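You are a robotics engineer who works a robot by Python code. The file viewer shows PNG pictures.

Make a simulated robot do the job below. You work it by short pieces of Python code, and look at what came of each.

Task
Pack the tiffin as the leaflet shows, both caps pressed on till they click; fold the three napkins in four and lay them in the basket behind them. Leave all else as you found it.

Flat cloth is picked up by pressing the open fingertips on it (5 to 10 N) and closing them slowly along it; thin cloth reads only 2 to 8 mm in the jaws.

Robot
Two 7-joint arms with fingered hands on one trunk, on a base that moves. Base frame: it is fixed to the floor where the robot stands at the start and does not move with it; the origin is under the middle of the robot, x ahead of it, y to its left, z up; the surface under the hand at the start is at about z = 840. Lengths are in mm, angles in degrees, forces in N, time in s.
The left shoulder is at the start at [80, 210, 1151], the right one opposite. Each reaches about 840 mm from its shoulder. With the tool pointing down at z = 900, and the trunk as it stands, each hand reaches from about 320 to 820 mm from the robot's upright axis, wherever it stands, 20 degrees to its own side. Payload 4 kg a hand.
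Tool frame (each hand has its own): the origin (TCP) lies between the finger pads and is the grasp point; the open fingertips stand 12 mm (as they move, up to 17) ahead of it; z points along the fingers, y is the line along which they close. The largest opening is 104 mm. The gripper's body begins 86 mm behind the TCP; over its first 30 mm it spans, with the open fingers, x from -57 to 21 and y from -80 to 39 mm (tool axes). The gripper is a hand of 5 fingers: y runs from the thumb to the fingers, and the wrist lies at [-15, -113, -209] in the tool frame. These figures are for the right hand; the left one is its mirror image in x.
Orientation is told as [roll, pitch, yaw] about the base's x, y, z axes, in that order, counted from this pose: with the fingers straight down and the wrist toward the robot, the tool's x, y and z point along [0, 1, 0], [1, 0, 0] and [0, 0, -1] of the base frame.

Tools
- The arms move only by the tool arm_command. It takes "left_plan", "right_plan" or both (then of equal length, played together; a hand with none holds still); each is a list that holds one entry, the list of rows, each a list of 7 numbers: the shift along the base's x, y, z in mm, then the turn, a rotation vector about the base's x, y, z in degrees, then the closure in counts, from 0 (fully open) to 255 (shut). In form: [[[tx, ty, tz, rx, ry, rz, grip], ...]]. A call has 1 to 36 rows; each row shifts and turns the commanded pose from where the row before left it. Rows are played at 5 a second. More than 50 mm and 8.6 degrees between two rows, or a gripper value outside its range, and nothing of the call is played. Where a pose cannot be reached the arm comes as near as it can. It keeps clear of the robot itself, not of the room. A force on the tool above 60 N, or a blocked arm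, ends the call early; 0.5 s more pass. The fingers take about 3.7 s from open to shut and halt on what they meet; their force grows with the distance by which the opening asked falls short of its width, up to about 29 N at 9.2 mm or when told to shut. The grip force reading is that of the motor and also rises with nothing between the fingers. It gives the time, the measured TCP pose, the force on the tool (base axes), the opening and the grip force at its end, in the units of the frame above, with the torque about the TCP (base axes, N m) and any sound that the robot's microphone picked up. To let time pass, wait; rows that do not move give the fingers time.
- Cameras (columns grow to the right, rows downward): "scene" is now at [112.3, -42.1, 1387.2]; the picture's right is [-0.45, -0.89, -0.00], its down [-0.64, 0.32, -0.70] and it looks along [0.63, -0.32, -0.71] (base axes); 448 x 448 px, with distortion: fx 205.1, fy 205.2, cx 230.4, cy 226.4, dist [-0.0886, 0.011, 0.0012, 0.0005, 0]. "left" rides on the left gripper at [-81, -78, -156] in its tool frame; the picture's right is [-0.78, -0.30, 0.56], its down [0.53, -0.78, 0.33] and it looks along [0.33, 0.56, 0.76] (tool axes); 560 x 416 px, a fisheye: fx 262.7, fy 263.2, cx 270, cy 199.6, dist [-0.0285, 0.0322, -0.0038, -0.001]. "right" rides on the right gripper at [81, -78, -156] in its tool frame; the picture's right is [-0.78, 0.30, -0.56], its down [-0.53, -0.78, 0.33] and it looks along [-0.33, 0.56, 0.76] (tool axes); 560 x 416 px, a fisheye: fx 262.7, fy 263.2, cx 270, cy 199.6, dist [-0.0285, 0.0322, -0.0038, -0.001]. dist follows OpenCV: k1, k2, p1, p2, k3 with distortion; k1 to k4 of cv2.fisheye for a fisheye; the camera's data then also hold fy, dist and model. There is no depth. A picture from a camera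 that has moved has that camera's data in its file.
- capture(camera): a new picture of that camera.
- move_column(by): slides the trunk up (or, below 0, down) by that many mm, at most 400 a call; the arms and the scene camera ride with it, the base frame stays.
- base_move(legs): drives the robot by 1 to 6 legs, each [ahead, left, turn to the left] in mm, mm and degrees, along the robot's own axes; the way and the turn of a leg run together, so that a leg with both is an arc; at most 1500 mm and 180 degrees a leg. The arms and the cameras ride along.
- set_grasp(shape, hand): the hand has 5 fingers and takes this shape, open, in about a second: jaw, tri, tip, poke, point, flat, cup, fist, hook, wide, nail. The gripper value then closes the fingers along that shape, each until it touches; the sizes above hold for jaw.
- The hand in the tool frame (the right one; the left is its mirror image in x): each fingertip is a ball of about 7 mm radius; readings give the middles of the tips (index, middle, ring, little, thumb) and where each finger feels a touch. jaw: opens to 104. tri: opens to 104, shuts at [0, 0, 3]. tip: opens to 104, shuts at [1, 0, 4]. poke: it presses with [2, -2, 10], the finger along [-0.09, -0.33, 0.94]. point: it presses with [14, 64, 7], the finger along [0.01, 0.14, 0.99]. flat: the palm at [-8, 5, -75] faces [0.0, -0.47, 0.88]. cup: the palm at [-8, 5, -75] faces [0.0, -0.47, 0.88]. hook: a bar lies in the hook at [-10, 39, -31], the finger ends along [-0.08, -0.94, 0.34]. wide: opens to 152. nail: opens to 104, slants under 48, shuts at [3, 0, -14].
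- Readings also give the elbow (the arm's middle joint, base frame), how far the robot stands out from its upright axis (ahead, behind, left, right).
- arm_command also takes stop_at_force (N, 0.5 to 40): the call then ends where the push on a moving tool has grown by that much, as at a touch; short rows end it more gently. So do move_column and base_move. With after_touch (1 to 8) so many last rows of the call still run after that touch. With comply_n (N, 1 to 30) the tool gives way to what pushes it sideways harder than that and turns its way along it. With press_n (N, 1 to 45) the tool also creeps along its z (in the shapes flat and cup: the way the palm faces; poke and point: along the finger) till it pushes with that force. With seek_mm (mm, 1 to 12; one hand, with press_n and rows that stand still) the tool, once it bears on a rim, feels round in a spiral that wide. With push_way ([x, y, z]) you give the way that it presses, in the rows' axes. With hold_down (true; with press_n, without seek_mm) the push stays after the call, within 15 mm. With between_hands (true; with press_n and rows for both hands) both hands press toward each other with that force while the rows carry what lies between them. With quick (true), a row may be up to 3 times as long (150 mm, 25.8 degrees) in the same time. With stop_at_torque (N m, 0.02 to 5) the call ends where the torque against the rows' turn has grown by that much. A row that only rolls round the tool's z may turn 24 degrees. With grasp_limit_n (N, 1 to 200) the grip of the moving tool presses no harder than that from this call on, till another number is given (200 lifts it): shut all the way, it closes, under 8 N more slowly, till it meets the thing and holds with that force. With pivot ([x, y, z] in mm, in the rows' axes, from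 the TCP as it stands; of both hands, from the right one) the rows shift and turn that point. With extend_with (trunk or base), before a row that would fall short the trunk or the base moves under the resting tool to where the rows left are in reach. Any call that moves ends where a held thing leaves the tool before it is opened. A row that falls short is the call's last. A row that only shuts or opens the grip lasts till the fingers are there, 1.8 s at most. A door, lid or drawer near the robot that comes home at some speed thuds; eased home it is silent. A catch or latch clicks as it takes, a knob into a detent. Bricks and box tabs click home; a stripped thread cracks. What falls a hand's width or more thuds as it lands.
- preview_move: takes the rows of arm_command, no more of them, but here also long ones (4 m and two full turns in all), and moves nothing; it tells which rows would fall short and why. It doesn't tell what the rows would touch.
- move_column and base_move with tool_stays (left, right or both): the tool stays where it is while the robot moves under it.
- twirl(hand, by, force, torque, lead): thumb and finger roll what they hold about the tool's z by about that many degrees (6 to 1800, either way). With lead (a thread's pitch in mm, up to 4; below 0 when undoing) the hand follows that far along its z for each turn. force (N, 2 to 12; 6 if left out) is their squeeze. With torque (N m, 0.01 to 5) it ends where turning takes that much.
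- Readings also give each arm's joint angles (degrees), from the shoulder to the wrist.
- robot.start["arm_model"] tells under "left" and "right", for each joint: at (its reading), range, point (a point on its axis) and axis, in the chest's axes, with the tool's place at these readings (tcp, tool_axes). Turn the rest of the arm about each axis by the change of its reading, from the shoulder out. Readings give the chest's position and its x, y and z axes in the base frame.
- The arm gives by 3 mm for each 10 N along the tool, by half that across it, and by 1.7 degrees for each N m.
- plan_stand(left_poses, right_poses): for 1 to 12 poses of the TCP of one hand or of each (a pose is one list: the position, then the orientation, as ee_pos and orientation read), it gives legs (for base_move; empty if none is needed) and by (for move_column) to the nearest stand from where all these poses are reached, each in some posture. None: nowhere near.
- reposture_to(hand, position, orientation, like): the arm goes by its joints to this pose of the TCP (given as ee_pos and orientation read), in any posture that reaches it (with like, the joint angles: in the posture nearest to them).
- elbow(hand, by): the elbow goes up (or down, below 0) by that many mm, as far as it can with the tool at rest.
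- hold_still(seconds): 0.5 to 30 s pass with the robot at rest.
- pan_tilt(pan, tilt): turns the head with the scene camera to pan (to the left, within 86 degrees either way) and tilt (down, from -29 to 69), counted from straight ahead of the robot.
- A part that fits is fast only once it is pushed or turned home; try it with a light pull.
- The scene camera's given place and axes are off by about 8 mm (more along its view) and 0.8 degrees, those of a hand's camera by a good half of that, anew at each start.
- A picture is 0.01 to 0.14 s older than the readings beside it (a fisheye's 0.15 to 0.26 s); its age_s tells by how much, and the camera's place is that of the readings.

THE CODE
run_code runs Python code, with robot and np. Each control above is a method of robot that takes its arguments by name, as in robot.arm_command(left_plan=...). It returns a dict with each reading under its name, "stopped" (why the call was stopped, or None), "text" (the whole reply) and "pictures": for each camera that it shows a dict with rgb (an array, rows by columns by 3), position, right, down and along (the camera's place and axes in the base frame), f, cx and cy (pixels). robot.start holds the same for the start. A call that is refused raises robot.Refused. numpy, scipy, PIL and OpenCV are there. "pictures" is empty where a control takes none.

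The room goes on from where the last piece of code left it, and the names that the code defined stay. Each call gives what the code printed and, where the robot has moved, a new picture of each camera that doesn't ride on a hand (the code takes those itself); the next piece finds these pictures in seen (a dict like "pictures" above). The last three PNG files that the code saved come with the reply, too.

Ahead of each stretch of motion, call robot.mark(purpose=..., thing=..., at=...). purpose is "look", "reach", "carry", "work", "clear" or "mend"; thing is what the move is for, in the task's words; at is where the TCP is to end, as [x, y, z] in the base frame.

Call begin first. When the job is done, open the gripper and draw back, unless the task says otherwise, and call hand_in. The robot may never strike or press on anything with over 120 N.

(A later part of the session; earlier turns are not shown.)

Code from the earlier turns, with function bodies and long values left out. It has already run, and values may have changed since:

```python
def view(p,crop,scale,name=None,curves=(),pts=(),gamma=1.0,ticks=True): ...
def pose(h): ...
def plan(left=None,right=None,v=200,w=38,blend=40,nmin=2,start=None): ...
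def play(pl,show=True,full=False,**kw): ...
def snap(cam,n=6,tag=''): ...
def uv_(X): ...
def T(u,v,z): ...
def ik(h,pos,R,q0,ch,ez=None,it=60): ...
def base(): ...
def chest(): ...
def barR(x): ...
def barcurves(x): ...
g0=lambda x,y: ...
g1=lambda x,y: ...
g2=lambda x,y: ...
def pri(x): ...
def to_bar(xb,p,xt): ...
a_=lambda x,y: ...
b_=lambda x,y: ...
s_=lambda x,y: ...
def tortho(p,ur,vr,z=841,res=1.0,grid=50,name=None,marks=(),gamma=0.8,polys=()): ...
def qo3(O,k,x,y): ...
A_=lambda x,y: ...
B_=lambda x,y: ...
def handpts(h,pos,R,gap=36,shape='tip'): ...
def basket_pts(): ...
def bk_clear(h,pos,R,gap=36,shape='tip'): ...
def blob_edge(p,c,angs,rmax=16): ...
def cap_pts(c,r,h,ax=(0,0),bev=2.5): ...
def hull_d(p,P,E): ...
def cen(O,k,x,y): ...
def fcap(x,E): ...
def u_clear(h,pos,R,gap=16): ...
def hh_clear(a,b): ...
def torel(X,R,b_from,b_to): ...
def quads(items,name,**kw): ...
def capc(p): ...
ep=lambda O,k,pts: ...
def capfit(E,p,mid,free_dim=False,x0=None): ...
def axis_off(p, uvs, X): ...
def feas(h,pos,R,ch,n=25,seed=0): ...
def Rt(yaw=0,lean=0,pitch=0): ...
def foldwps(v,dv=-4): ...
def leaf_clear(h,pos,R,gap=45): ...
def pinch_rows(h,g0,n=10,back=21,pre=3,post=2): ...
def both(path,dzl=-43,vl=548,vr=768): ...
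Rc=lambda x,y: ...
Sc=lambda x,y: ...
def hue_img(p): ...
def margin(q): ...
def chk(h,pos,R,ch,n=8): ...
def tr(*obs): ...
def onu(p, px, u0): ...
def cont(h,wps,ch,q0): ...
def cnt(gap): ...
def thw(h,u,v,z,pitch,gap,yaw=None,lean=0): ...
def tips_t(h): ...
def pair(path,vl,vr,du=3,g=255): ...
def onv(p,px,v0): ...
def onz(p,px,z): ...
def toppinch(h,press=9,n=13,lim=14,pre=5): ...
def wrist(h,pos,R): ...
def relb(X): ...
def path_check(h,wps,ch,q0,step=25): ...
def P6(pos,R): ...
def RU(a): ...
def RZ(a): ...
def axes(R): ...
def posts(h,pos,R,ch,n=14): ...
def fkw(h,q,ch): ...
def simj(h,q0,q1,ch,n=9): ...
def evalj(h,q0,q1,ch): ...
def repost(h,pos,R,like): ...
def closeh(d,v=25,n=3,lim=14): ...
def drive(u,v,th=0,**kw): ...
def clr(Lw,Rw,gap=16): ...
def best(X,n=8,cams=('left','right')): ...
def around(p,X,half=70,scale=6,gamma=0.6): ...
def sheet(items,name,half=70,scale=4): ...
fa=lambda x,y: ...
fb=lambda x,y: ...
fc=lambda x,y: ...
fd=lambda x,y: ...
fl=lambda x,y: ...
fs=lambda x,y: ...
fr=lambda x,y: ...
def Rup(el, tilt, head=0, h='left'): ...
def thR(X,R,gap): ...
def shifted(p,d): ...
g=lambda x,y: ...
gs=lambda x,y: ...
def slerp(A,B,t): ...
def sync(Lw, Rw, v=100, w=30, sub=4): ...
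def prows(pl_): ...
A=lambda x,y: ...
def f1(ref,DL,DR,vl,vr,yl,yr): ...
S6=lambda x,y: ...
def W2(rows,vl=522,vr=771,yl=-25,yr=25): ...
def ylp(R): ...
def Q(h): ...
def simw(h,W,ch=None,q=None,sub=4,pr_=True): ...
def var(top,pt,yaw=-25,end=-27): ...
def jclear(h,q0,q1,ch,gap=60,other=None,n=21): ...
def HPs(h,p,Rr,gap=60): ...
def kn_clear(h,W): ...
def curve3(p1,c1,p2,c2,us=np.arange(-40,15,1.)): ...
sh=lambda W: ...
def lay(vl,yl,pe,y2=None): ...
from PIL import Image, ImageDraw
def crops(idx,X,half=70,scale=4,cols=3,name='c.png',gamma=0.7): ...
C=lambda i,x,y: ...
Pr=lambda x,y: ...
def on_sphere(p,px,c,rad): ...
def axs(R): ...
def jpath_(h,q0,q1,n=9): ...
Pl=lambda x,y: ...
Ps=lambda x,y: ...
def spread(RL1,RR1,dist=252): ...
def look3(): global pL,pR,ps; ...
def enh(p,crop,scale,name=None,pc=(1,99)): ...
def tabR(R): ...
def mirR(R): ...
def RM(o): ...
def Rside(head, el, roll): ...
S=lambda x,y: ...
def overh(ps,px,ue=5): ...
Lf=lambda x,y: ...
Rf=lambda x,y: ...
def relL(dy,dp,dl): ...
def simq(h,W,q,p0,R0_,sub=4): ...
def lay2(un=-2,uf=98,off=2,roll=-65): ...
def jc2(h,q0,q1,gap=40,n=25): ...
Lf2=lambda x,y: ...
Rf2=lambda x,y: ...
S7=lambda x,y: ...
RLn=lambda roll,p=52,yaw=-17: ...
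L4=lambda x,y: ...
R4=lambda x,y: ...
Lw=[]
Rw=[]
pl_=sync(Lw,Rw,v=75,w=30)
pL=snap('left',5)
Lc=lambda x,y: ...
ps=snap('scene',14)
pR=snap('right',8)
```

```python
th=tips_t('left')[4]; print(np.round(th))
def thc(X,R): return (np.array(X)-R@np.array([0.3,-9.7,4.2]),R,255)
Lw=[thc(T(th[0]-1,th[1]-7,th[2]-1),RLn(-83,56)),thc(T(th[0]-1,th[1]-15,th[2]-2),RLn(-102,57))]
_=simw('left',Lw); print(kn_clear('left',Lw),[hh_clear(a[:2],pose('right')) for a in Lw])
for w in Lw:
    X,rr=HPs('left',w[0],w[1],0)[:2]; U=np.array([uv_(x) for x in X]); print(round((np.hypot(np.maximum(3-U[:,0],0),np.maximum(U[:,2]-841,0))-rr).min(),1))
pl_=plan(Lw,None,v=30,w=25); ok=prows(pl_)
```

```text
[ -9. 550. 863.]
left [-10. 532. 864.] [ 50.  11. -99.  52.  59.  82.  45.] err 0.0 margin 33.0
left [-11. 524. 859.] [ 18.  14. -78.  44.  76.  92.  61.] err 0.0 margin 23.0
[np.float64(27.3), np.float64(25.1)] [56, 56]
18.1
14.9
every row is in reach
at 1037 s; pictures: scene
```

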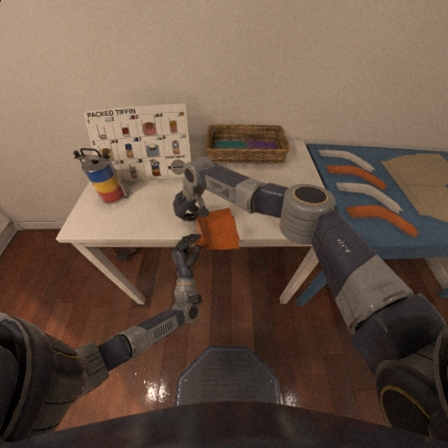

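```python
robot.mark(purpose='work',thing='orange napkin: square up the second fold',at=[float(x) for x in Lw[-1][0]])
r=play(pl_,full=True)
ps=snap('scene',10); pL=snap('left',6); pR=snap('right',6)
tortho(ps,(-70,200),(440,780),z=848,res=0.4,name='a.png');
view(pR,(0,90,300,410),3.5,'b.png',gamma=0.7);
view(pL,(180,200,420,416),5,'c.png',gamma=0.6);
```

```text
> left joints allow a turn about the tool's z of: [30.0, -10.0]
left pos [344.0, -403.9, 859.4] ori [-119.4, -3.9, 59.6] F [-2.4, 3.2, 2.4] T [0.28, 0.91, -0.16] gap 0.0 gf 13.6
   tips [[-9.0, 1.9, 3.8], [5.7, 3.8, 4.9], [25.0, -3.8, -65.7], [36.9, -6.0, -70.1], [1.4, -10.0, 4.3]] 
    q [18.6, 14.0, -77.7, 44.2, 75.8, 92.6, 60.8] elbow [24.0, -197.0, 921.0]
t 1039.4 base [-168.8, -409.0, -13.6] chest [-166.2, -407.8, 1212.6]
at 1040 s; pictures: scene, a.png, b.png, c.png
```

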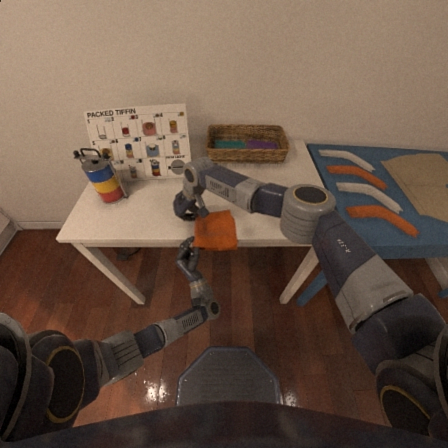

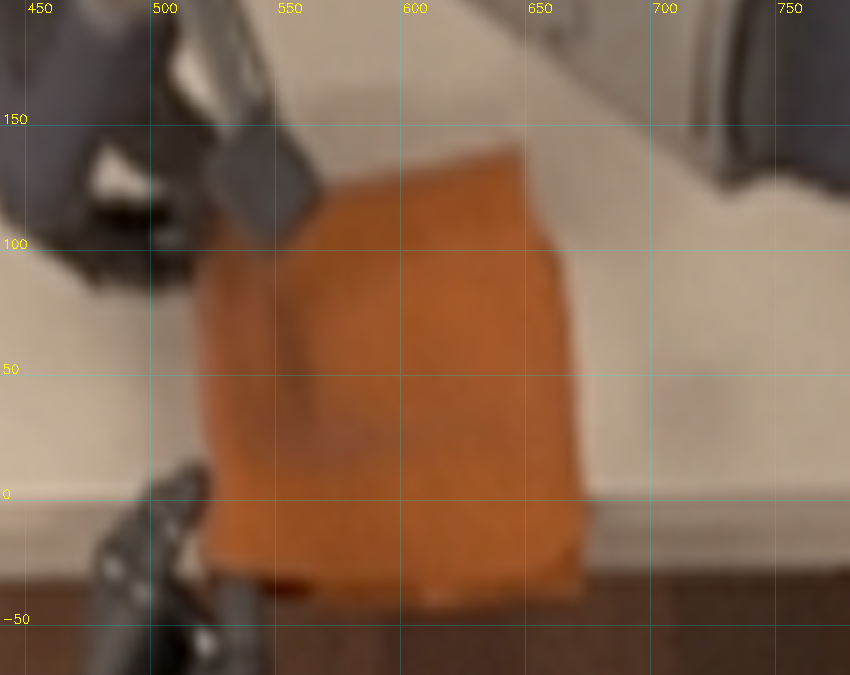

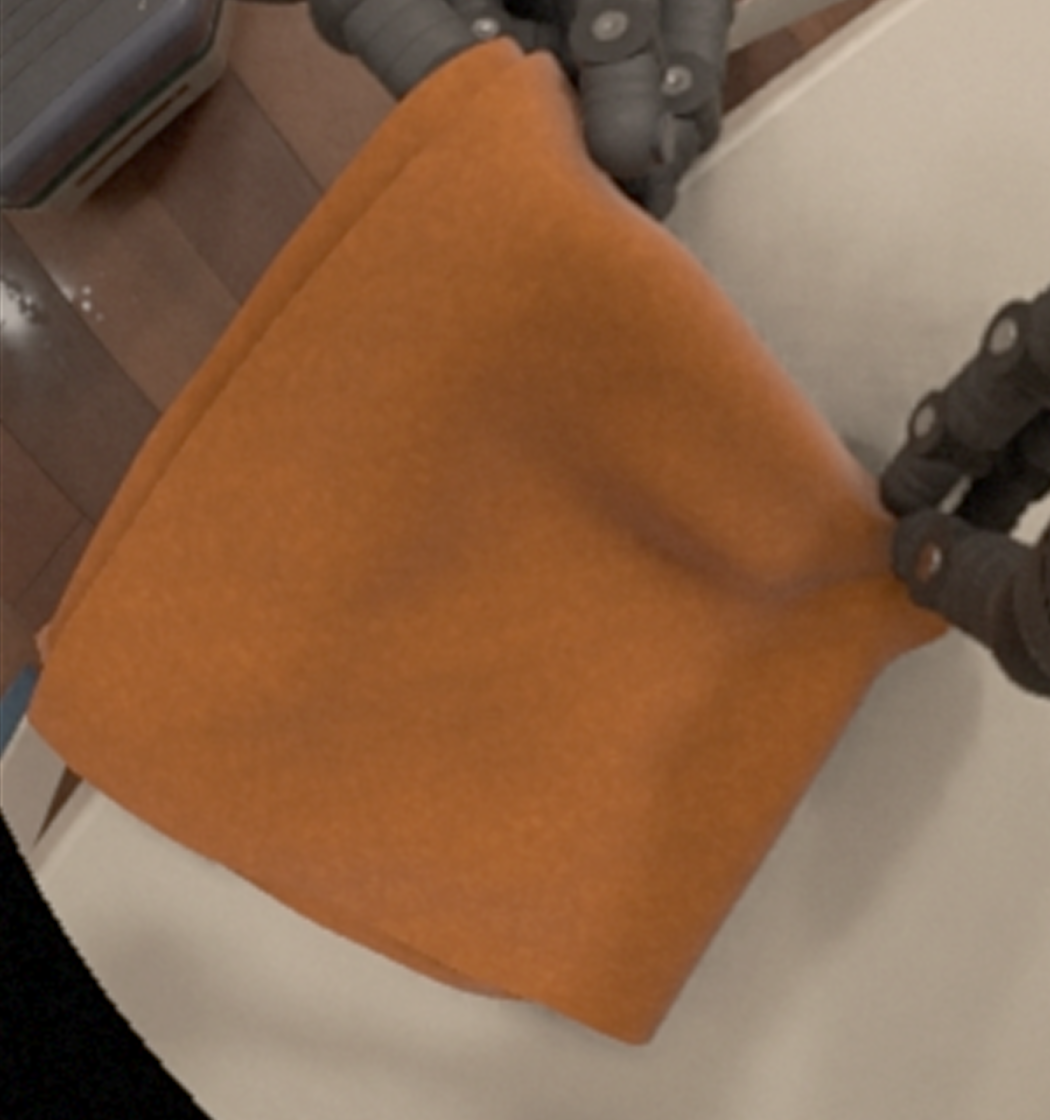

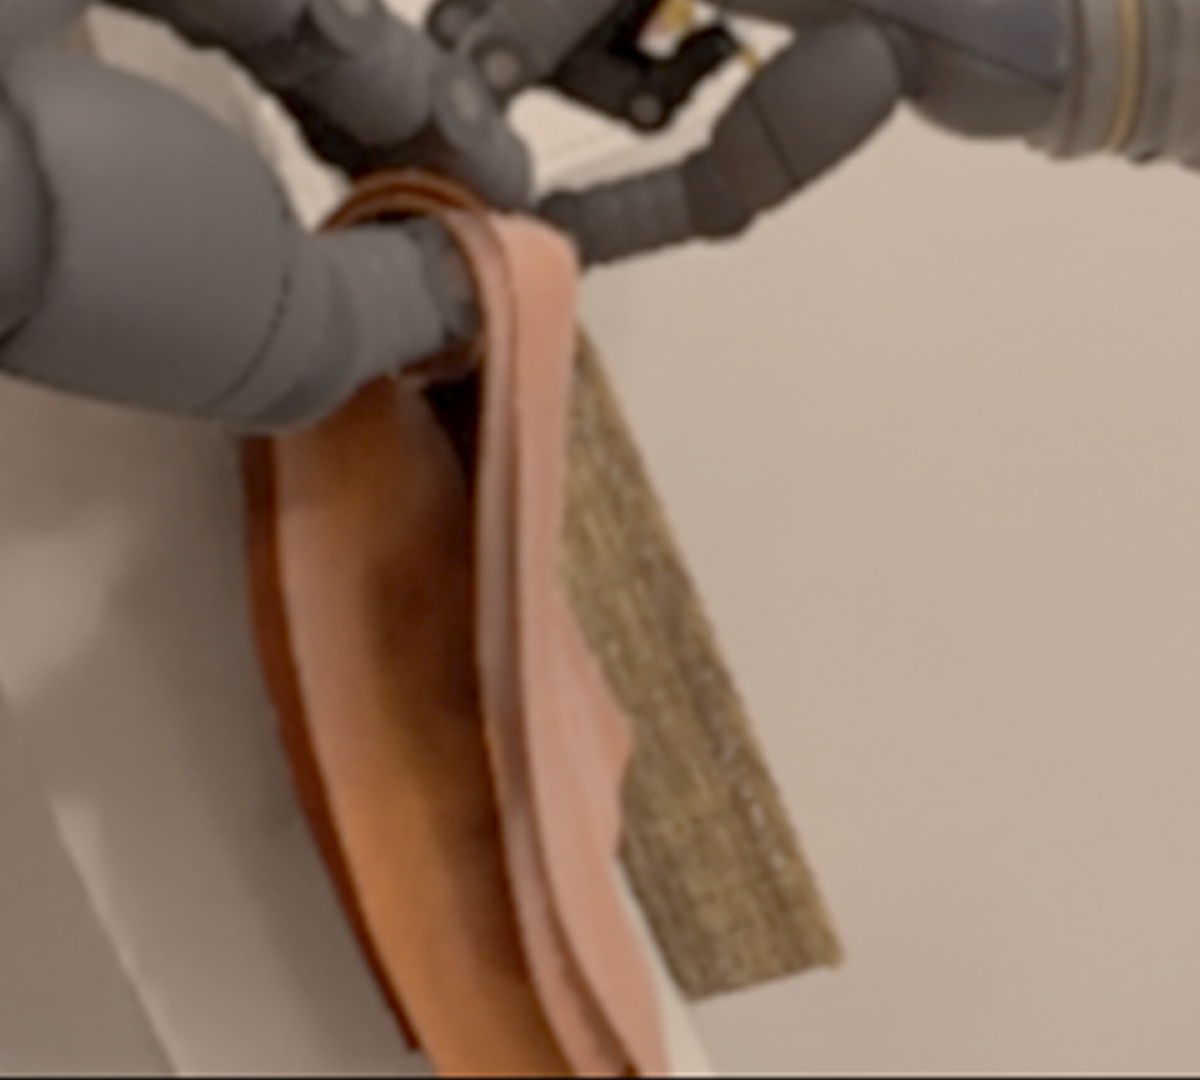

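```python
Rl=pose('left')[1]; print(axs(Rl), np.round(tips_t('left')))
Lrel=[thR(T(-11,536,860),Rl,10),thR(T(-14,537,857),Rl,22),thR(T(-36,539,852),RLn(-95,57),26),thR(T(-62,540,845),RLn(-70,56),32)]
_=simw('left',Lrel+[thw('left',-75,545,820,56,44,yaw=-30)])
Rr=pose('right')[1]
Rrel=[(T(88,520,868),Rr,cnt(16)),(T(88,522,874),Rr,cnt(30)),(T(84,540,915),Rt(92,-14,-10),cnt(40)),(T(40,640,950),Rt(60,-6,18),cnt(50)),(T(-25,690,905),Rt(32,0,42),cnt(60))]
_=simw('right',Rrel)
```

```text
[[ 0.5  0.1 -0.9]
 [ 0.3 -0.9  0.1]
 [ 0.8  0.3  0.5]] [[-12. 523. 869.]
 [ -3. 523. 857.]
 [-54. 512. 805.]
 [-53. 514. 793.]
 [-10. 536. 860.]]
left [-10. 523. 859.] [ 18.  15. -77.  44.  77.  93.  61.] err 0.0 margin 22.0
left [-11. 518. 857.] [ 19.  14. -78.  43.  76.  92.  62.] err 0.0 margin 23.0
left [-32. 518. 854.] [ 42.   7. -88.  48.  60.  87.  57.] err 0.0 margin 28.0
left [-56. 520. 857.] [  78.   21. -138.   63.   66.   85.   31.] err 0.0 margin 9.0
left [-63. 552. 847.] [  84.   46. -143.   93.   64.   40.  -28.] err 0.0 margin 4.0
right [ 88. 520. 868.] [-17.  78. -89.  28.  91. -58. -66.] err 0.0 margin 26.0
right [ 88. 522. 874.] [-16.  79. -89.  30.  91. -59. -65.] err 0.0 margin 28.0
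right [ 84. 540. 915.] [ -5.  80. -87.  44.  93. -58. -54.] err 0.0 margin 42.0
right [ 40. 640. 950.] [ 36.  71. -92.  90.  72. -33.  -7.] err 0.0 margin 53.0
right [-25. 690. 905.] [  90.   26. -121.  108.   11.  -14.   11.] err 0.0 margin 17.0
at 1040 s; pictures: none, as the robot has not moved
```

```python
pr_=pose('right')[0]
Lw=[thR(T(-11,536,860),Rl,10),thR(T(-14,537,857),Rl,21),thR(T(-36,539,853),RLn(-98,57),24),thR(T(-50,540,851),RLn(-90,56),27),thR(T(-58,540,850),RLn(-80,55),30),thR(T(-60,540,848),RLn(-62,53),33),thR(T(-60,540,846),RLn(-40,52),36)]
Rw=[(pr_,Rr,255),(pr_,Rr,255),(pr_,Rr,255),(T(88,520,868),Rr,cnt(16)),(T(88,522,876),Rr,cnt(30)),(T(84,540,915),Rt(92,-14,-10),cnt(38)),(T(62,600,945),Rt(72,-9,8),cnt(44))]
_=simw('left',Lw)
pl_=sync(Lw,Rw,v=80,w=34); print(len(pl_['left'])); print([r[6] for r in pl_['left']]); print([r[6] for r in pl_['right']]); print(np.round(np.array(pl_['left'])[:,0],1))
ok=prows(pl_)
```

```text
left [-10. 523. 859.] [ 18.  15. -77.  44.  77.  93.  61.] err 0.0 margin 22.0
left [-11. 518. 857.] [ 19.  14. -78.  43.  76.  92.  62.] err 0.0 margin 23.0
left [-33. 519. 854.] [ 35.   8. -85.  47.  64.  89.  59.] err 0.0 margin 26.0
left [-46. 519. 855.] [  68.    9. -117.   52.   60.   87.   52.] err 0.0 margin 28.0
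left [-53. 519. 858.] [  74.   17. -132.   59.   66.   87.   41.] err 0.0 margin 15.0
left [-53. 522. 863.] [  78.   28. -142.   70.   69.   80.   22.] err 0.0 margin 5.0
left [-50. 528. 867.] [  82.   37. -145.   83.   71.   67.   -2.] err 7.2 margin 2.0
20
[252.0, 244.0, 231.0, 218.0, 206.0, 201.0, 198.0, 195.0, 192.0, 189.0, 186.0, 183.0, 179.0, 176.0, 174.0, 172.0, 170.0, 168.0, 167.0, 167.0]
[255.0, 255.0, 255.0, 255.0, 255.0, 255.0, 245.0, 232.0, 219.0, 206.0, 192.0, 181.0, 173.0, 165.0, 159.0, 156.0, 152.0, 148.0, 146.0, 145.0]
[  0.4   0.9   0.8  -0.1  -0.6 -17.7  -7.9  -4.4  -3.3  -3.4  -2.8  -1.   -0.3  -0.2  -0.    0.1   0.2   0.3   0.3   0.1]
every row is in reach
at 1040 s; pictures: scene
```

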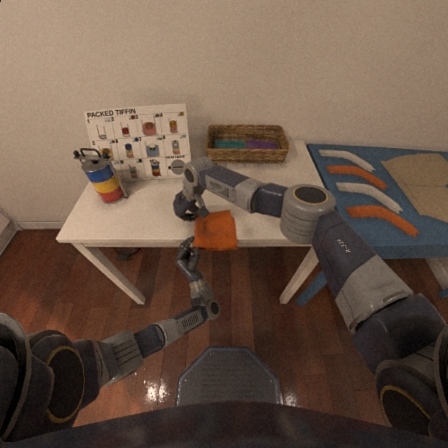

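```python
La=[thR(T(-11,536,860),Rl,10),thR(T(-14,537,857),Rl,21),thR(T(-34,539,853),RLn(-99,57),24),thR(T(-54,540,851),RLn(-92,56),27)]
robot.mark(purpose='clear',thing='orange napkin: let go after the second fold',at=[float(x) for x in La[-1][0]])
r=play(plan(La,None,v=40,w=25,blend=8),show=False)
Lw=[thR(T(-58,540,850),RLn(-86,55),29),thR(T(-60,540,849),RLn(-78,54),31),thR(T(-60,540,848),RLn(-66,53),34),thR(T(-60,540,846),RLn(-52,52),36)]
Rw=Rw[3:]
pl_=sync(Lw,Rw,v=90,w=34)
if prows(pl_): r=play(pl_,full=True)
ps=snap('scene',10); pL=snap('left',6); pR=snap('right',6)
tortho(ps,(-70,200),(440,780),z=848,res=0.4,name='a.png');
Image.fromarray(np.hstack([view(pL,(0,0,560,416),1.5,gamma=0.7),view(pR,(0,0,560,416),1.5,gamma=0.7)])).save('b.png')
view(pL,(220,190,420,370),5.5,'c.png',gamma=0.6);
```

```text
every row is in reach
  > left joints allow a turn about the tool's z of: [360.0, -100.0]
  > right joints allow a turn about the tool's z of: [180.0, -80.0]
left pos [305.9, -393.9, 864.9] ori [-82.0, -44.6, 37.7] F [-0.7, 4.9, 2.9] T [0.4, 0.79, -0.51] gap 36.5 gf 0.0
   tips [[-9.2, 24.3, 3.8], [8.0, 24.1, 3.2], [24.9, -7.1, -55.5], [35.7, -7.9, -61.8], [0.6, -26.2, 3.7]] 
    q [78.4, 33.9, -145.0, 76.6, 71.8, 75.4, 11.4] elbow [25.0, -54.0, 973.0]
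right pos [397.0, -494.2, 946.0] ori [-9.2, -8.2, 58.6] F [0.3, 1.8, -0.8] T [-0.25, 0.03, 0.11] gap 43.5 gf 0.0
   tips [[9.4, 28.9, 3.4], [-8.4, 28.3, 4.1], [-25.3, -7.6, -55.2], [-35.7, -7.8, -62.3], [0.2, -30.0, 2.9]] 
    q [21.1, 77.2, -89.0, 74.8, 86.0, -42.1, -24.9] elbow [88.0, -814.0, 1146.0]
t 1046.5 base [-168.8, -409.0, -13.6] chest [-166.5, -408.2, 1212.9]
at 1047 s; pictures: scene, a.png, b.png, c.png
```

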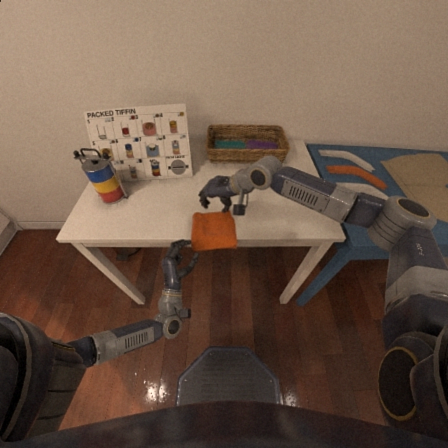

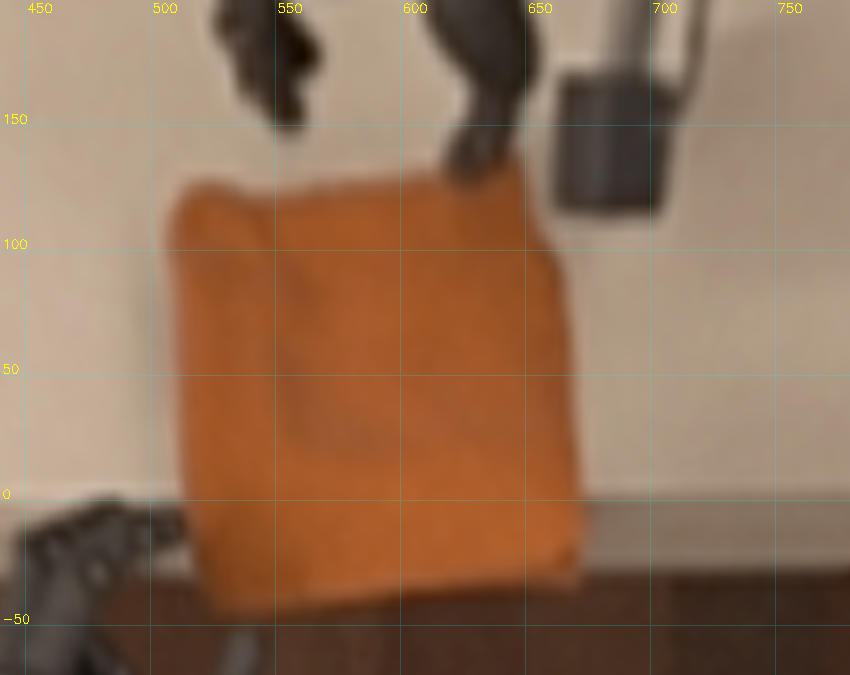

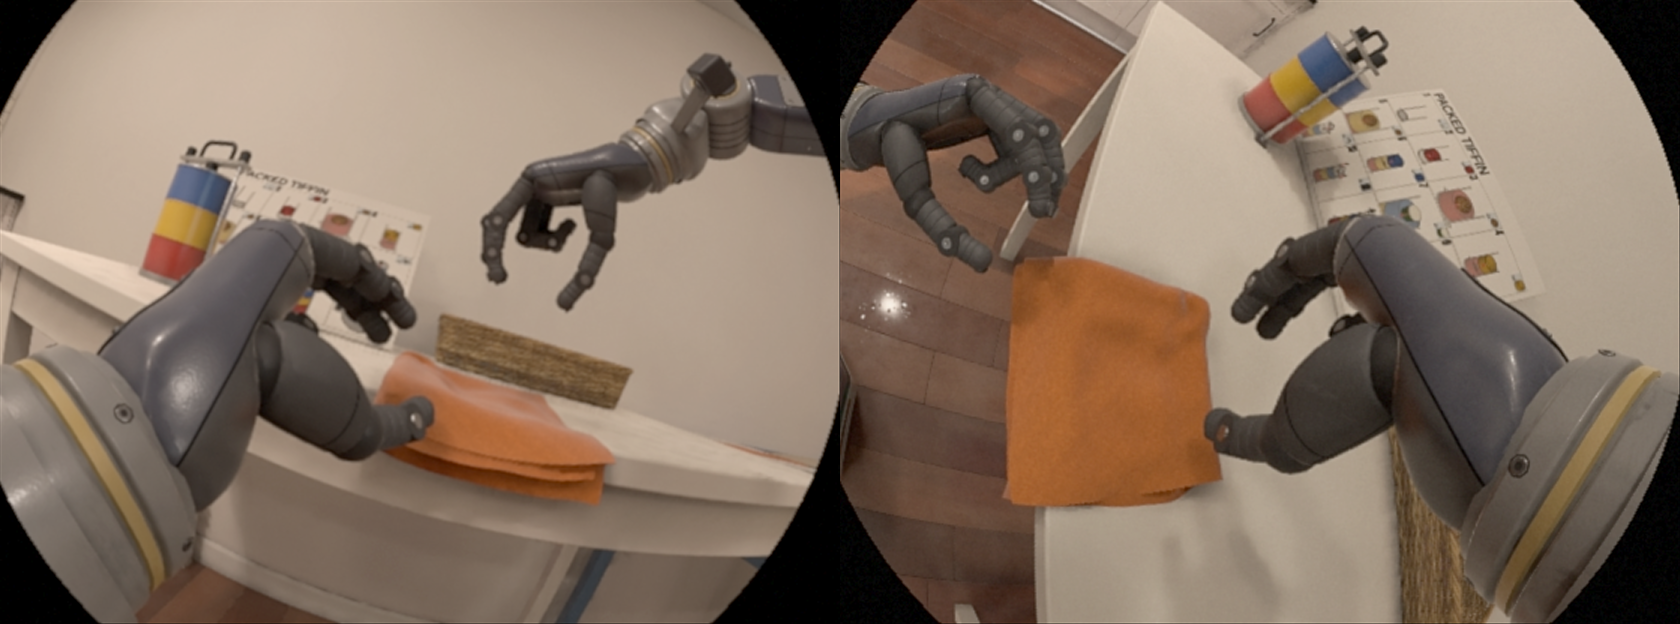

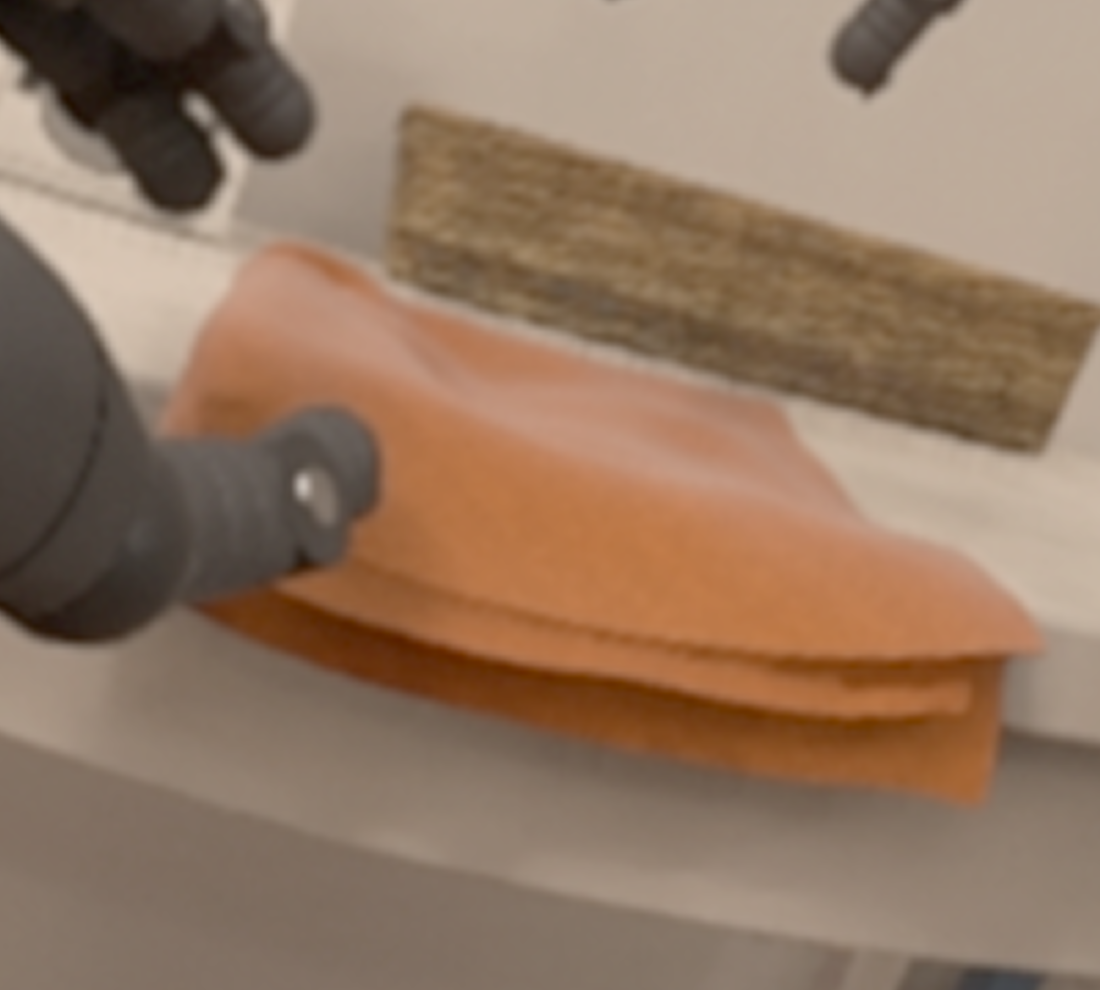

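```python
print(chest(), base())
pLa,pRa=pL,pR
```

```text
(array([-166.5, -408.2, 1212.9]), array([[ 1. ,  0.2,  0. ],
       [-0.2,  1. , -0. ],
       [-0. , -0. ,  1. ]])) [-168.8 -409.   -13.6]
at 1047 s; pictures: none, as the robot has not moved
```

```python
def simall(h,W,q,p0,R0_,ch_,sub=4,pr=True):
    o=[]
    for w in W:
        for k in range(1,sub+1):
            t=k/sub; q,e=ik(h,p0+(w[0]-p0)*t,slerp(R0_,w[1],t),q,ch_)
        p0,R0_=w[0],w[1]; o.append((q.copy(),e))
        if pr: print('  ',h,np.round(uv_(w[0])),np.round(q),'err',round(float(e),1),'m',np.round(margin(q)))
    return o
vl=546
def Lscoop(): return [thw('left',-90,520,810,62,62,yaw=-18),thw('left',-45,vl-2,783,76,90,yaw=-10),thw('left',13,vl-2,785,80,92,yaw=-8),thw('left',11,vl-2,801,80,80,yaw=-8),thw('left',-2,vl-3,810,76,70,yaw=-12),thw('left',-10,vl-4,819,69,58,yaw=-20),thw('left',-13,vl-5,831,62,48,yaw=-28),(T(-3,vl,855),Rt(-32,0,58),255)]
def Rscoop(): return [(T(-60,610,935),Rt(50,-3,28),cnt(60)),(T(-95,660,870),Rt(32,0,55),cnt(70)),thw('right',-60,640,800,72,80,yaw=30),thw('right',-4,632,808,76,66,yaw=32),thw('right',-5,632,828,69,50,yaw=32),(T(4,634,857),Rt(32,0,57),255)]
for bu,bv in [(-596,575),(-596,600),(-570,600)]:
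    d=T(bu,bv,0)-np.r_[base()[:2],0]; c0=chest(); ch_=(c0[0]+d,c0[1]); print(bu,bv)
    up=bu+686
    simall('left',Lscoop()+[(T(30,vl,950),Rt(-34,0,52),255),(T(up,vl+20,1085),Rt(-36,0,46),255)],Q('left'),pose('left')[0]+d,pose('left')[1],ch_)
    simall('right',Rscoop()+[(T(34,634,950),Rt(34,0,52),255),(T(up,654,1075),Rt(36,0,47),255)],Q('right'),pose('right')[0]+d,pose('right')[1],ch_)
```

```text
-596 575
   left [-75. 525. 846.] [  67.   28. -124.   80.   71.   45.  -42.] err 0.0 m 23.0
   left [-35. 546. 835.] [ 26.  21. -88.  52.  62.  67. -32.] err 0.0 m 48.0
   left [ 19. 545. 839.] [  4.  30. -76.  33.  71.  75. -25.] err 0.0 m 31.0
   left [ 16. 545. 849.] [  8.  29. -77.  38.  69.  73. -28.] err 0.0 m 36.0
   left [  5. 545. 852.] [ 21.  27. -84.  49.  64.  64. -29.] err 0.0 m 47.0
   left [ -0. 546. 855.] [ 37.  28. -94.  60.  60.  49. -26.] err 0.0 m 53.0
   left [ -2. 547. 861.] [  45.   34. -101.   68.   61.   36.  -21.] err 0.0 m 46.0
   left [ -3. 546. 855.] [  46.   39. -104.   69.   61.   31.  -17.] err 0.0 m 43.0
   left [ 30. 546. 950.] [ 43.  36. -77.  82.  70.  -3. -35.] err 0.0 m 64.0
   left [  90.  566. 1085.] [ 19.  50. -43.  79.  48. -33. -11.] err 0.0 m 68.0
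   right [-60. 610. 935.] [ 52.  60. -97.  98.  58. -23.  -1.] err 0.0 m 49.0
   right [-95. 660. 870.] [  85.   37. -125.   91.   39.   21.   -7.] err 0.0 m 22.0
   right [-50. 634. 847.] [  59.   27. -107.   62.   33.   51.   -2.] err 0.0 m 40.0
   right [  2. 628. 849.] [ 35.  32. -91.  45.  37.  60.   4.] err 0.0 m 43.0
   right [  3. 627. 860.] [ 45.  33. -95.  58.  36.  45.   2.] err 0.0 m 52.0
   right [  4. 634. 857.] [ 52.  35. -98.  69.  38.  25.   0.] err 0.0 m 49.0
   right [ 34. 634. 950.] [ 49.  45. -89.  81.  43.   4.   3.] err 0.0 m 58.0
   right [  90.  654. 1075.] [ 43.  78. -91.  79.  62.  -2.  16.] err 0.0 m 46.0
-596 600
   left [-75. 525. 846.] [  70.   32. -127.   81.   72.   47.  -39.] err 0.0 m 20.0
   left [-35. 546. 835.] [ 36.  22. -96.  54.  62.  67. -30.] err 0.0 m 48.0
   left [ 19. 545. 839.] [ 11.  30. -81.  36.  70.  74. -24.] err 0.0 m 34.0
   left [ 16. 545. 849.] [ 15.  29. -83.  40.  68.  72. -26.] err 0.0 m 38.0
   left [  5. 545. 852.] [ 29.  27. -90.  51.  64.  63. -27.] err 0.0 m 49.0
   left [ -0. 546. 855.] [  43.   31. -101.   62.   61.   49.  -24.] err 0.0 m 46.0
   left [ -2. 547. 861.] [  49.   38. -107.   69.   62.   38.  -19.] err 0.0 m 40.0
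   left [ -3. 546. 855.] [  49.   43. -109.   70.   62.   34.  -14.] err 0.0 m 38.0
   left [ 30. 546. 950.] [ 49.  45. -90.  83.  73.   4. -28.] err 0.0 m 57.0
   left [  90.  566. 1085.] [ 26.  53. -51.  80.  54. -30. -11.] err 0.0 m 67.0
   right [-60. 610. 935.] [ 47.  58. -95.  97.  49. -25.   7.] err 0.0 m 50.0
   right [-95. 660. 870.] [  89.   29. -125.   91.   25.   17.   -1.] err 0.0 m 18.0
   right [-50. 634. 847.] [ 57.  19. -96.  62.  19.  47.   2.] err 0.0 m 50.0
   right [  2. 628. 849.] [ 29.  28. -78.  44.  28.  58.   5.] err 0.0 m 42.0
   right [  3. 627. 860.] [ 39.  27. -83.  57.  25.  42.   4.] err 0.0 m 55.0
   right [  4. 634. 857.] [ 48.  28. -88.  69.  24.  22.   5.] err 0.0 m 59.0
   right [ 34. 634. 950.] [ 44.  40. -82.  81.  30.   1.  10.] err 0.0 m 63.0
   right [  90.  654. 1075.] [ 39.  73. -86.  79.  50.  -7.  23.] err 0.0 m 51.0
-570 600
   left [-75. 525. 846.] [  75.   33. -135.   84.   73.   50.  -41.] err 0.0 m 12.0
   left [-35. 546. 835.] [  47.   18. -104.   58.   57.   66.  -31.] err 0.0 m 43.0
   left [ 19. 545. 839.] [ 19.  25. -83.  42.  64.  73. -27.] err 0.0 m 40.0
   left [ 16. 545. 849.] [ 23.  24. -85.  47.  63.  71. -28.] err 0.0 m 44.0
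   left [  5. 545. 852.] [ 38.  23. -94.  57.  58.  62. -28.] err 0.0 m 53.0
   left [ -0. 546. 855.] [  52.   27. -106.   67.   57.   48.  -25.] err 0.0 m 41.0
   left [ -2. 547. 861.] [  57.   35. -111.   74.   58.   36.  -20.] err 0.0 m 36.0
   left [ -3. 546. 855.] [  56.   40. -112.   75.   59.   32.  -16.] err 0.0 m 35.0
   left [ 30. 546. 950.] [ 55.  38. -89.  89.  68.  -1. -30.] err 0.0 m 52.0
   left [ 116.  566. 1085.] [ 26.  53. -51.  80.  54. -30. -11.] err 0.0 m 67.0
   right [-60. 610. 935.] [ 51.  56. -97. 103.  43. -27.  11.] err 0.0 m 44.0
   right [-95. 660. 870.] [ 101.   29. -134.   95.   19.   17.    2.] err 0.0 m 6.0
   right [-50. 634. 847.] [  77.   13. -108.   66.    7.   46.    7.] err 0.0 m 30.0
   right [  2. 628. 849.] [ 36.  20. -74.  51.  15.  55.   8.] err 0.0 m 49.0
   right [  3. 627. 860.] [ 48.  18. -81.  63.   8.  39.  11.] err 0.0 m 59.0
   right [  4. 634. 857.] [ 57.  21. -90.  74.   5.  20.  16.] err 0.0 m 50.0
   right [ 34. 634. 950.] [ 50.  37. -86.  87.  11.  -1.  25.] err 0.0 m 57.0
   right [ 116.  654. 1075.] [ 39.  76. -89.  79.  35.  -6.  41.] err 0.0 m 48.0
at 1047 s; pictures: none, as the robot has not moved
```

```python
robot.mark(purpose='reach',thing='folded orange napkin: its near hem',at=[float(x) for x in T(-3,vl,855)])
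r=drive(-596,580,0)
Lw=[thw('left',-105,505,825,58,55,yaw=-18),thw('left',-80,530,795,70,78,yaw=-13),thw('left',-50,vl-2,783,77,90,yaw=-10)]
Rw=[(T(-55,605,938),Rt(52,-3,26),cnt(55)),(T(-80,660,895),Rt(38,0,46),cnt(66)),thw('right',-85,680,815,64,74,yaw=32)]
print([hh_clear(a[:2],b[:2]) for a,b in zip(Lw,Rw)])
pl_=sync(Lw,Rw,v=130,w=36)
if prows(pl_): r=play(pl_,full=True)
ps=snap('scene',8); pL=snap('left',6); pR=snap('right',6)
Image.fromarray(np.hstack([view(pL,(0,0,560,416),1.5,gamma=0.7),view(pR,(0,0,560,416),1.5,gamma=0.7)])).save('b.png')
```

```text
left pos [237.9, -305.1, 864.7] ori [-82.0, -44.6, 38.1] F [0.4, 5.6, 3.2] T [0.53, 0.69, -0.57] gap 36.5 gf 0.0
right pos [330.0, -405.5, 945.5] ori [-9.1, -8.0, 58.8] F [-1.9, 2.6, 1.8] T [-0.67, -0.14, -0.09] gap 43.5 gf 0.1
t 1048.3 base [-237.5, -322.2, -13.5] chest [-234.7, -321.8, 1212.8]
base [-595.9  580. ] -0.1
[83, 102, 70]
every row is in reach
  > left joints allow a turn about the tool's z of: [320.0, -170.0]
  > right joints allow a turn about the tool's z of: [160.0, -150.0]
left pos [310.1, -416.8, 834.8] ori [-0.1, -76.8, -23.7] F [-0.5, 3.8, 3.0] T [0.38, 0.7, -0.35] gap 88.5 gf 0.1
   tips [[-9.2, 51.4, 3.9], [8.8, 52.9, 3.8], [24.9, -7.1, -55.5], [35.7, -7.9, -61.8], [-0.2, -52.9, 2.5]] 
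    q [30.6, 20.2, -91.7, 52.6, 60.0, 68.2, -30.8] elbow [-18.0, -86.0, 931.0]
right pos [253.0, -532.1, 857.0] ori [-0.1, -63.9, 18.6] F [-0.8, 1.9, 1.0] T [-0.09, 0.14, 0.03] gap 74.6 gf 0.0
   tips [[9.2, 43.7, 4.5], [-8.4, 45.0, 3.4], [-25.3, -7.6, -55.2], [-35.7, -7.8, -62.3], [-0.1, -45.0, 2.9]] 
    q [72.5, 37.9, -122.9, 77.5, 43.6, 41.0, -6.5] elbow [-211.0, -738.0, 983.0]
t 1052.7 base [-237.5, -322.2, -13.6] chest [-235.4, -322.7, 1212.7]
at 1053 s; pictures: scene, b.png
```

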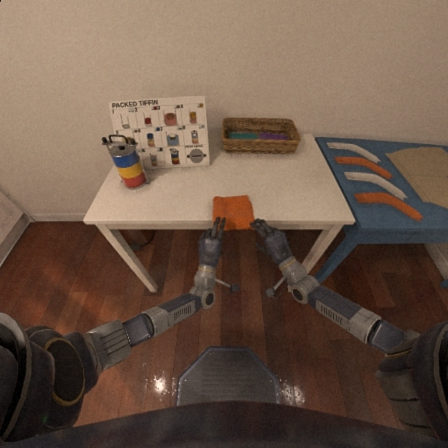

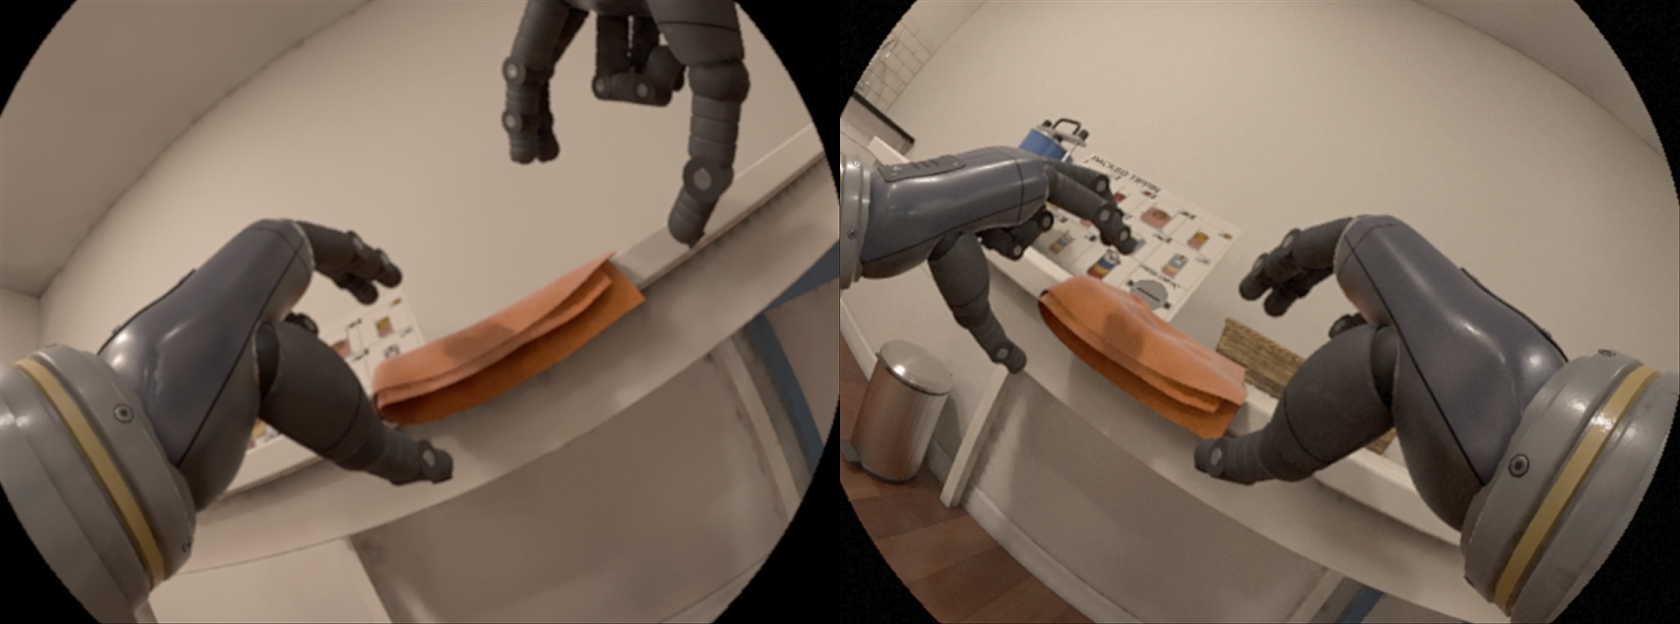

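```python
pL=snap('left',10); pR=snap('right',10)
view(pL,(235,155,440,300),6,'a.png',gamma=0.6); view(pR,(120,170,290,305),7,'b.png',gamma=0.6)
print('3rd corner',tr((pL,Lf(644,298)),(pR,Rf(1218,440))),'top',tr((pL,Lf(613,253)),(pR,Rf(1246,402))),'2nd',tr((pL,Lf(611,283)),(pR,Rf(1215,413))))
hL=[Lf(*q) for q in [(378,412),(390,423),(420,425),(460,412),(510,390),(560,362),(600,333),(644,298)]]
hR=[Rf(*q) for q in [(1039,300),(1043,318),(1058,338),(1085,362),(1120,388),(1160,414),(1200,437),(1218,440)]]
for x in curve3(pL,hL,pR,hR): print(x)
```

```text
3rd corner (array([ -6.4, 676. , 807.8]), [array([-3.4, -1.9]), array([-0.1,  3.5])]) top (array([ -0. , 677.7, 839.4]), [array([-2., -1.]), array([0.1, 2. ])]) 2nd (array([ -6.1, 664.5, 823.6]), [array([-1.7, -0.8]), array([0. , 1.7])])
(array([-22., 517., 820.]), np.float64(0.6))
(array([-12., 517., 813.]), np.float64(0.6))
(array([  0., 529., 805.]), np.float64(0.4))
(array([  4., 553., 802.]), np.float64(0.6))
(array([ 13., 585., 800.]), np.float64(0.6))
(array([ 14., 619., 800.]), np.float64(0.0))
(array([ 10., 648., 802.]), np.float64(0.2))
(array([ -7., 676., 808.]), np.float64(7.5))
at 1053 s; pictures: a.png, b.png
```

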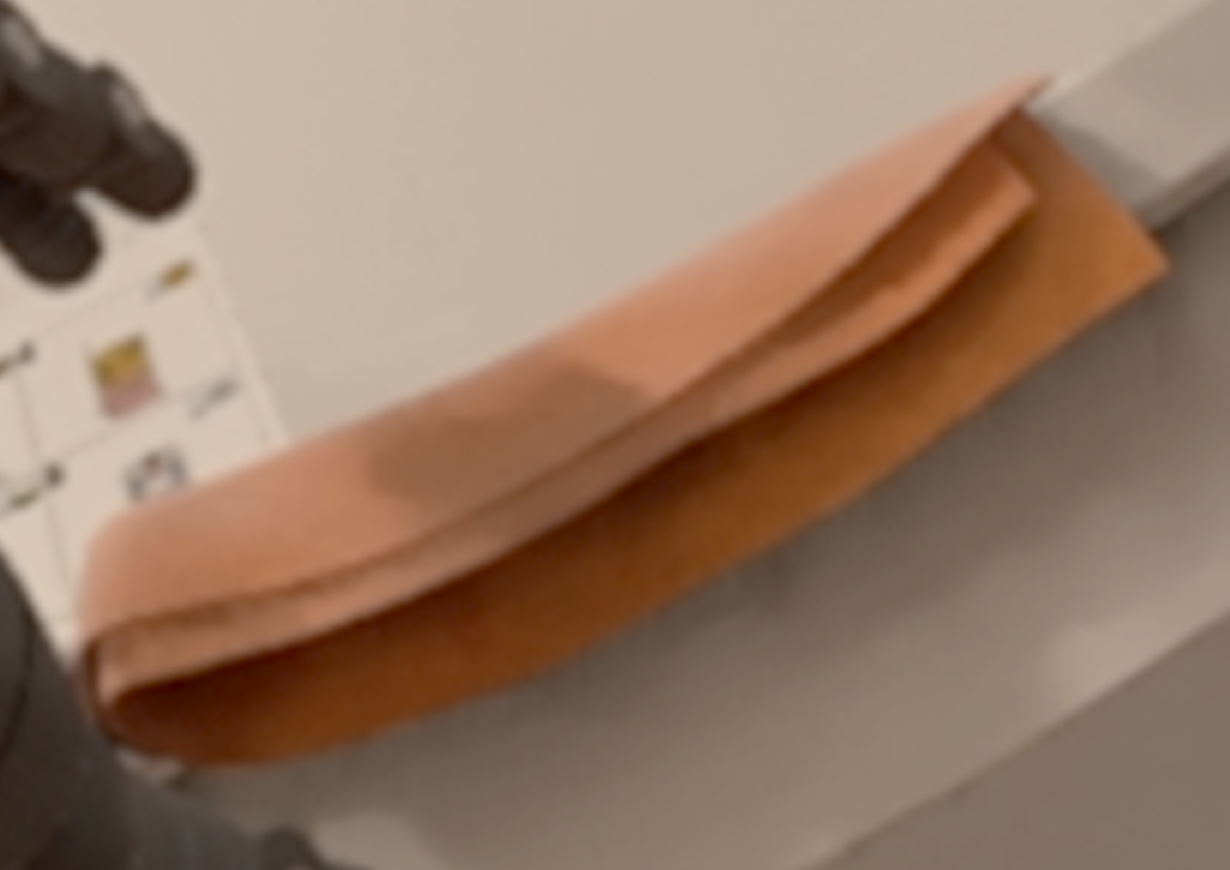

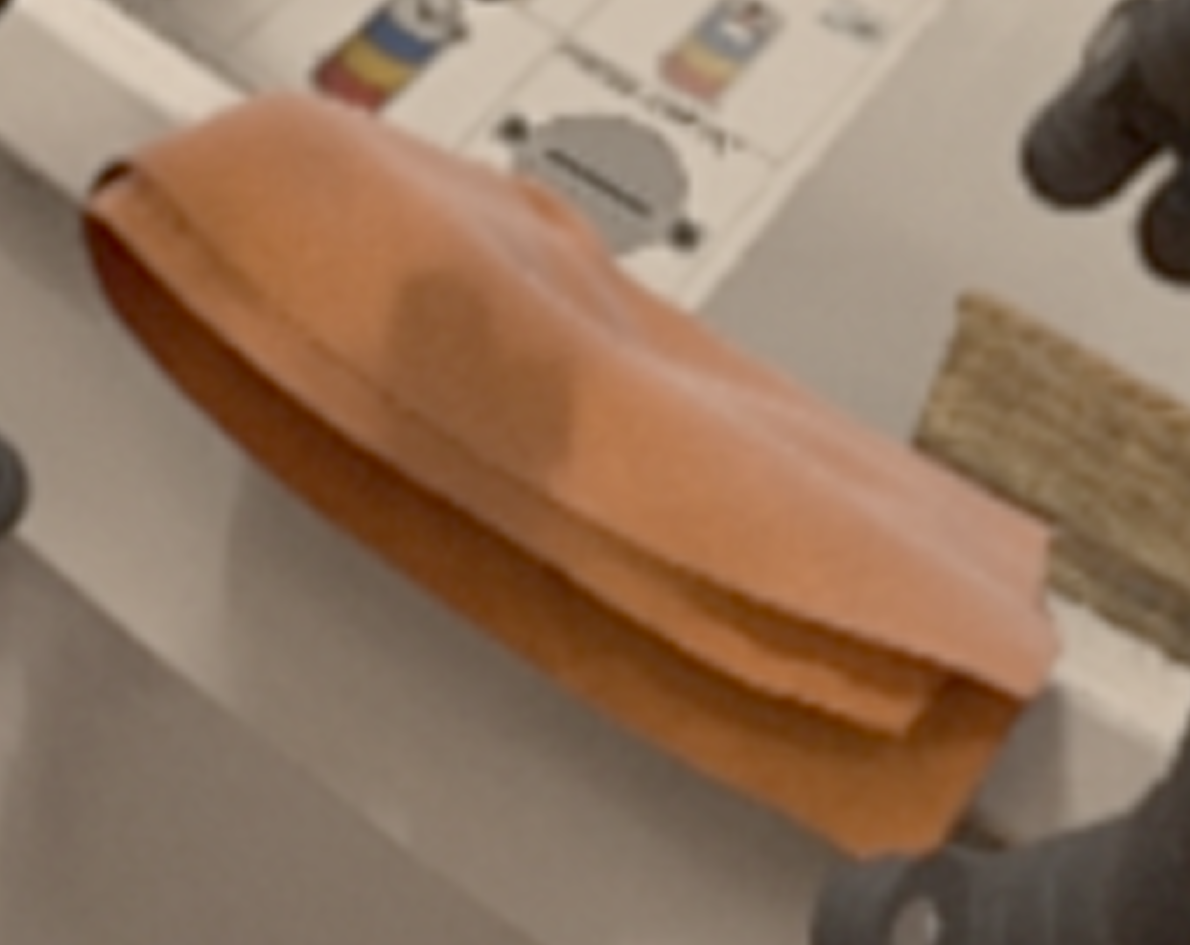

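```python
W=[thw('left',-20,539,788,75,86,yaw=-16),thw('left',-13,539,806,72,74,yaw=-20),thw('left',-14,539,822,67,60,yaw=-26),thw('left',-12,540,836,62,46,yaw=-30)]
print(kn_clear('left',W),[hh_clear(a[:2],pose('right')) for a in W])
pl_=plan(W,None,v=35,w=20,blend=8)
if prows(pl_): r=play(pl_,full=True)
pL=snap('left',6); pR=snap('right',6)
view(pL,(215,170,440,340),5,'a.png',gamma=0.6); view(pR,(90,130,290,305),6,'b.png',gamma=0.6)
print(np.round(tips_t('left')))
```

```text
[np.float64(35.6), np.float64(32.7), np.float64(38.6), np.float64(44.8)] [95, 103, 113, 114]
every row is in reach
  > left joints allow a turn about the tool's z of: [150.0, -140.0]
left pos [348.3, -426.5, 864.8] ori [0.6, -62.1, -43.5] F [-0.5, 4.5, 1.6] T [0.14, 0.33, -0.39] gap 46.9 gf 0.0
   tips [[-7.6, 31.2, 4.8], [8.6, 30.3, 3.8], [24.9, -7.1, -55.5], [36.9, -8.0, -61.9], [-0.6, -31.4, 2.8]] 
    q [46.6, 37.2, -104.5, 69.2, 60.5, 36.3, -18.8] elbow [33.0, -18.0, 977.0]
t 1056.0 base [-237.4, -322.2, -13.6] chest [-235.2, -322.5, 1212.6]
[[ 11. 562. 890.]
 [ 18. 547. 890.]
 [-35. 498. 885.]
 [-35. 485. 887.]
 [-13. 540. 836.]]
at 1056 s; pictures: scene, a.png, b.png
```

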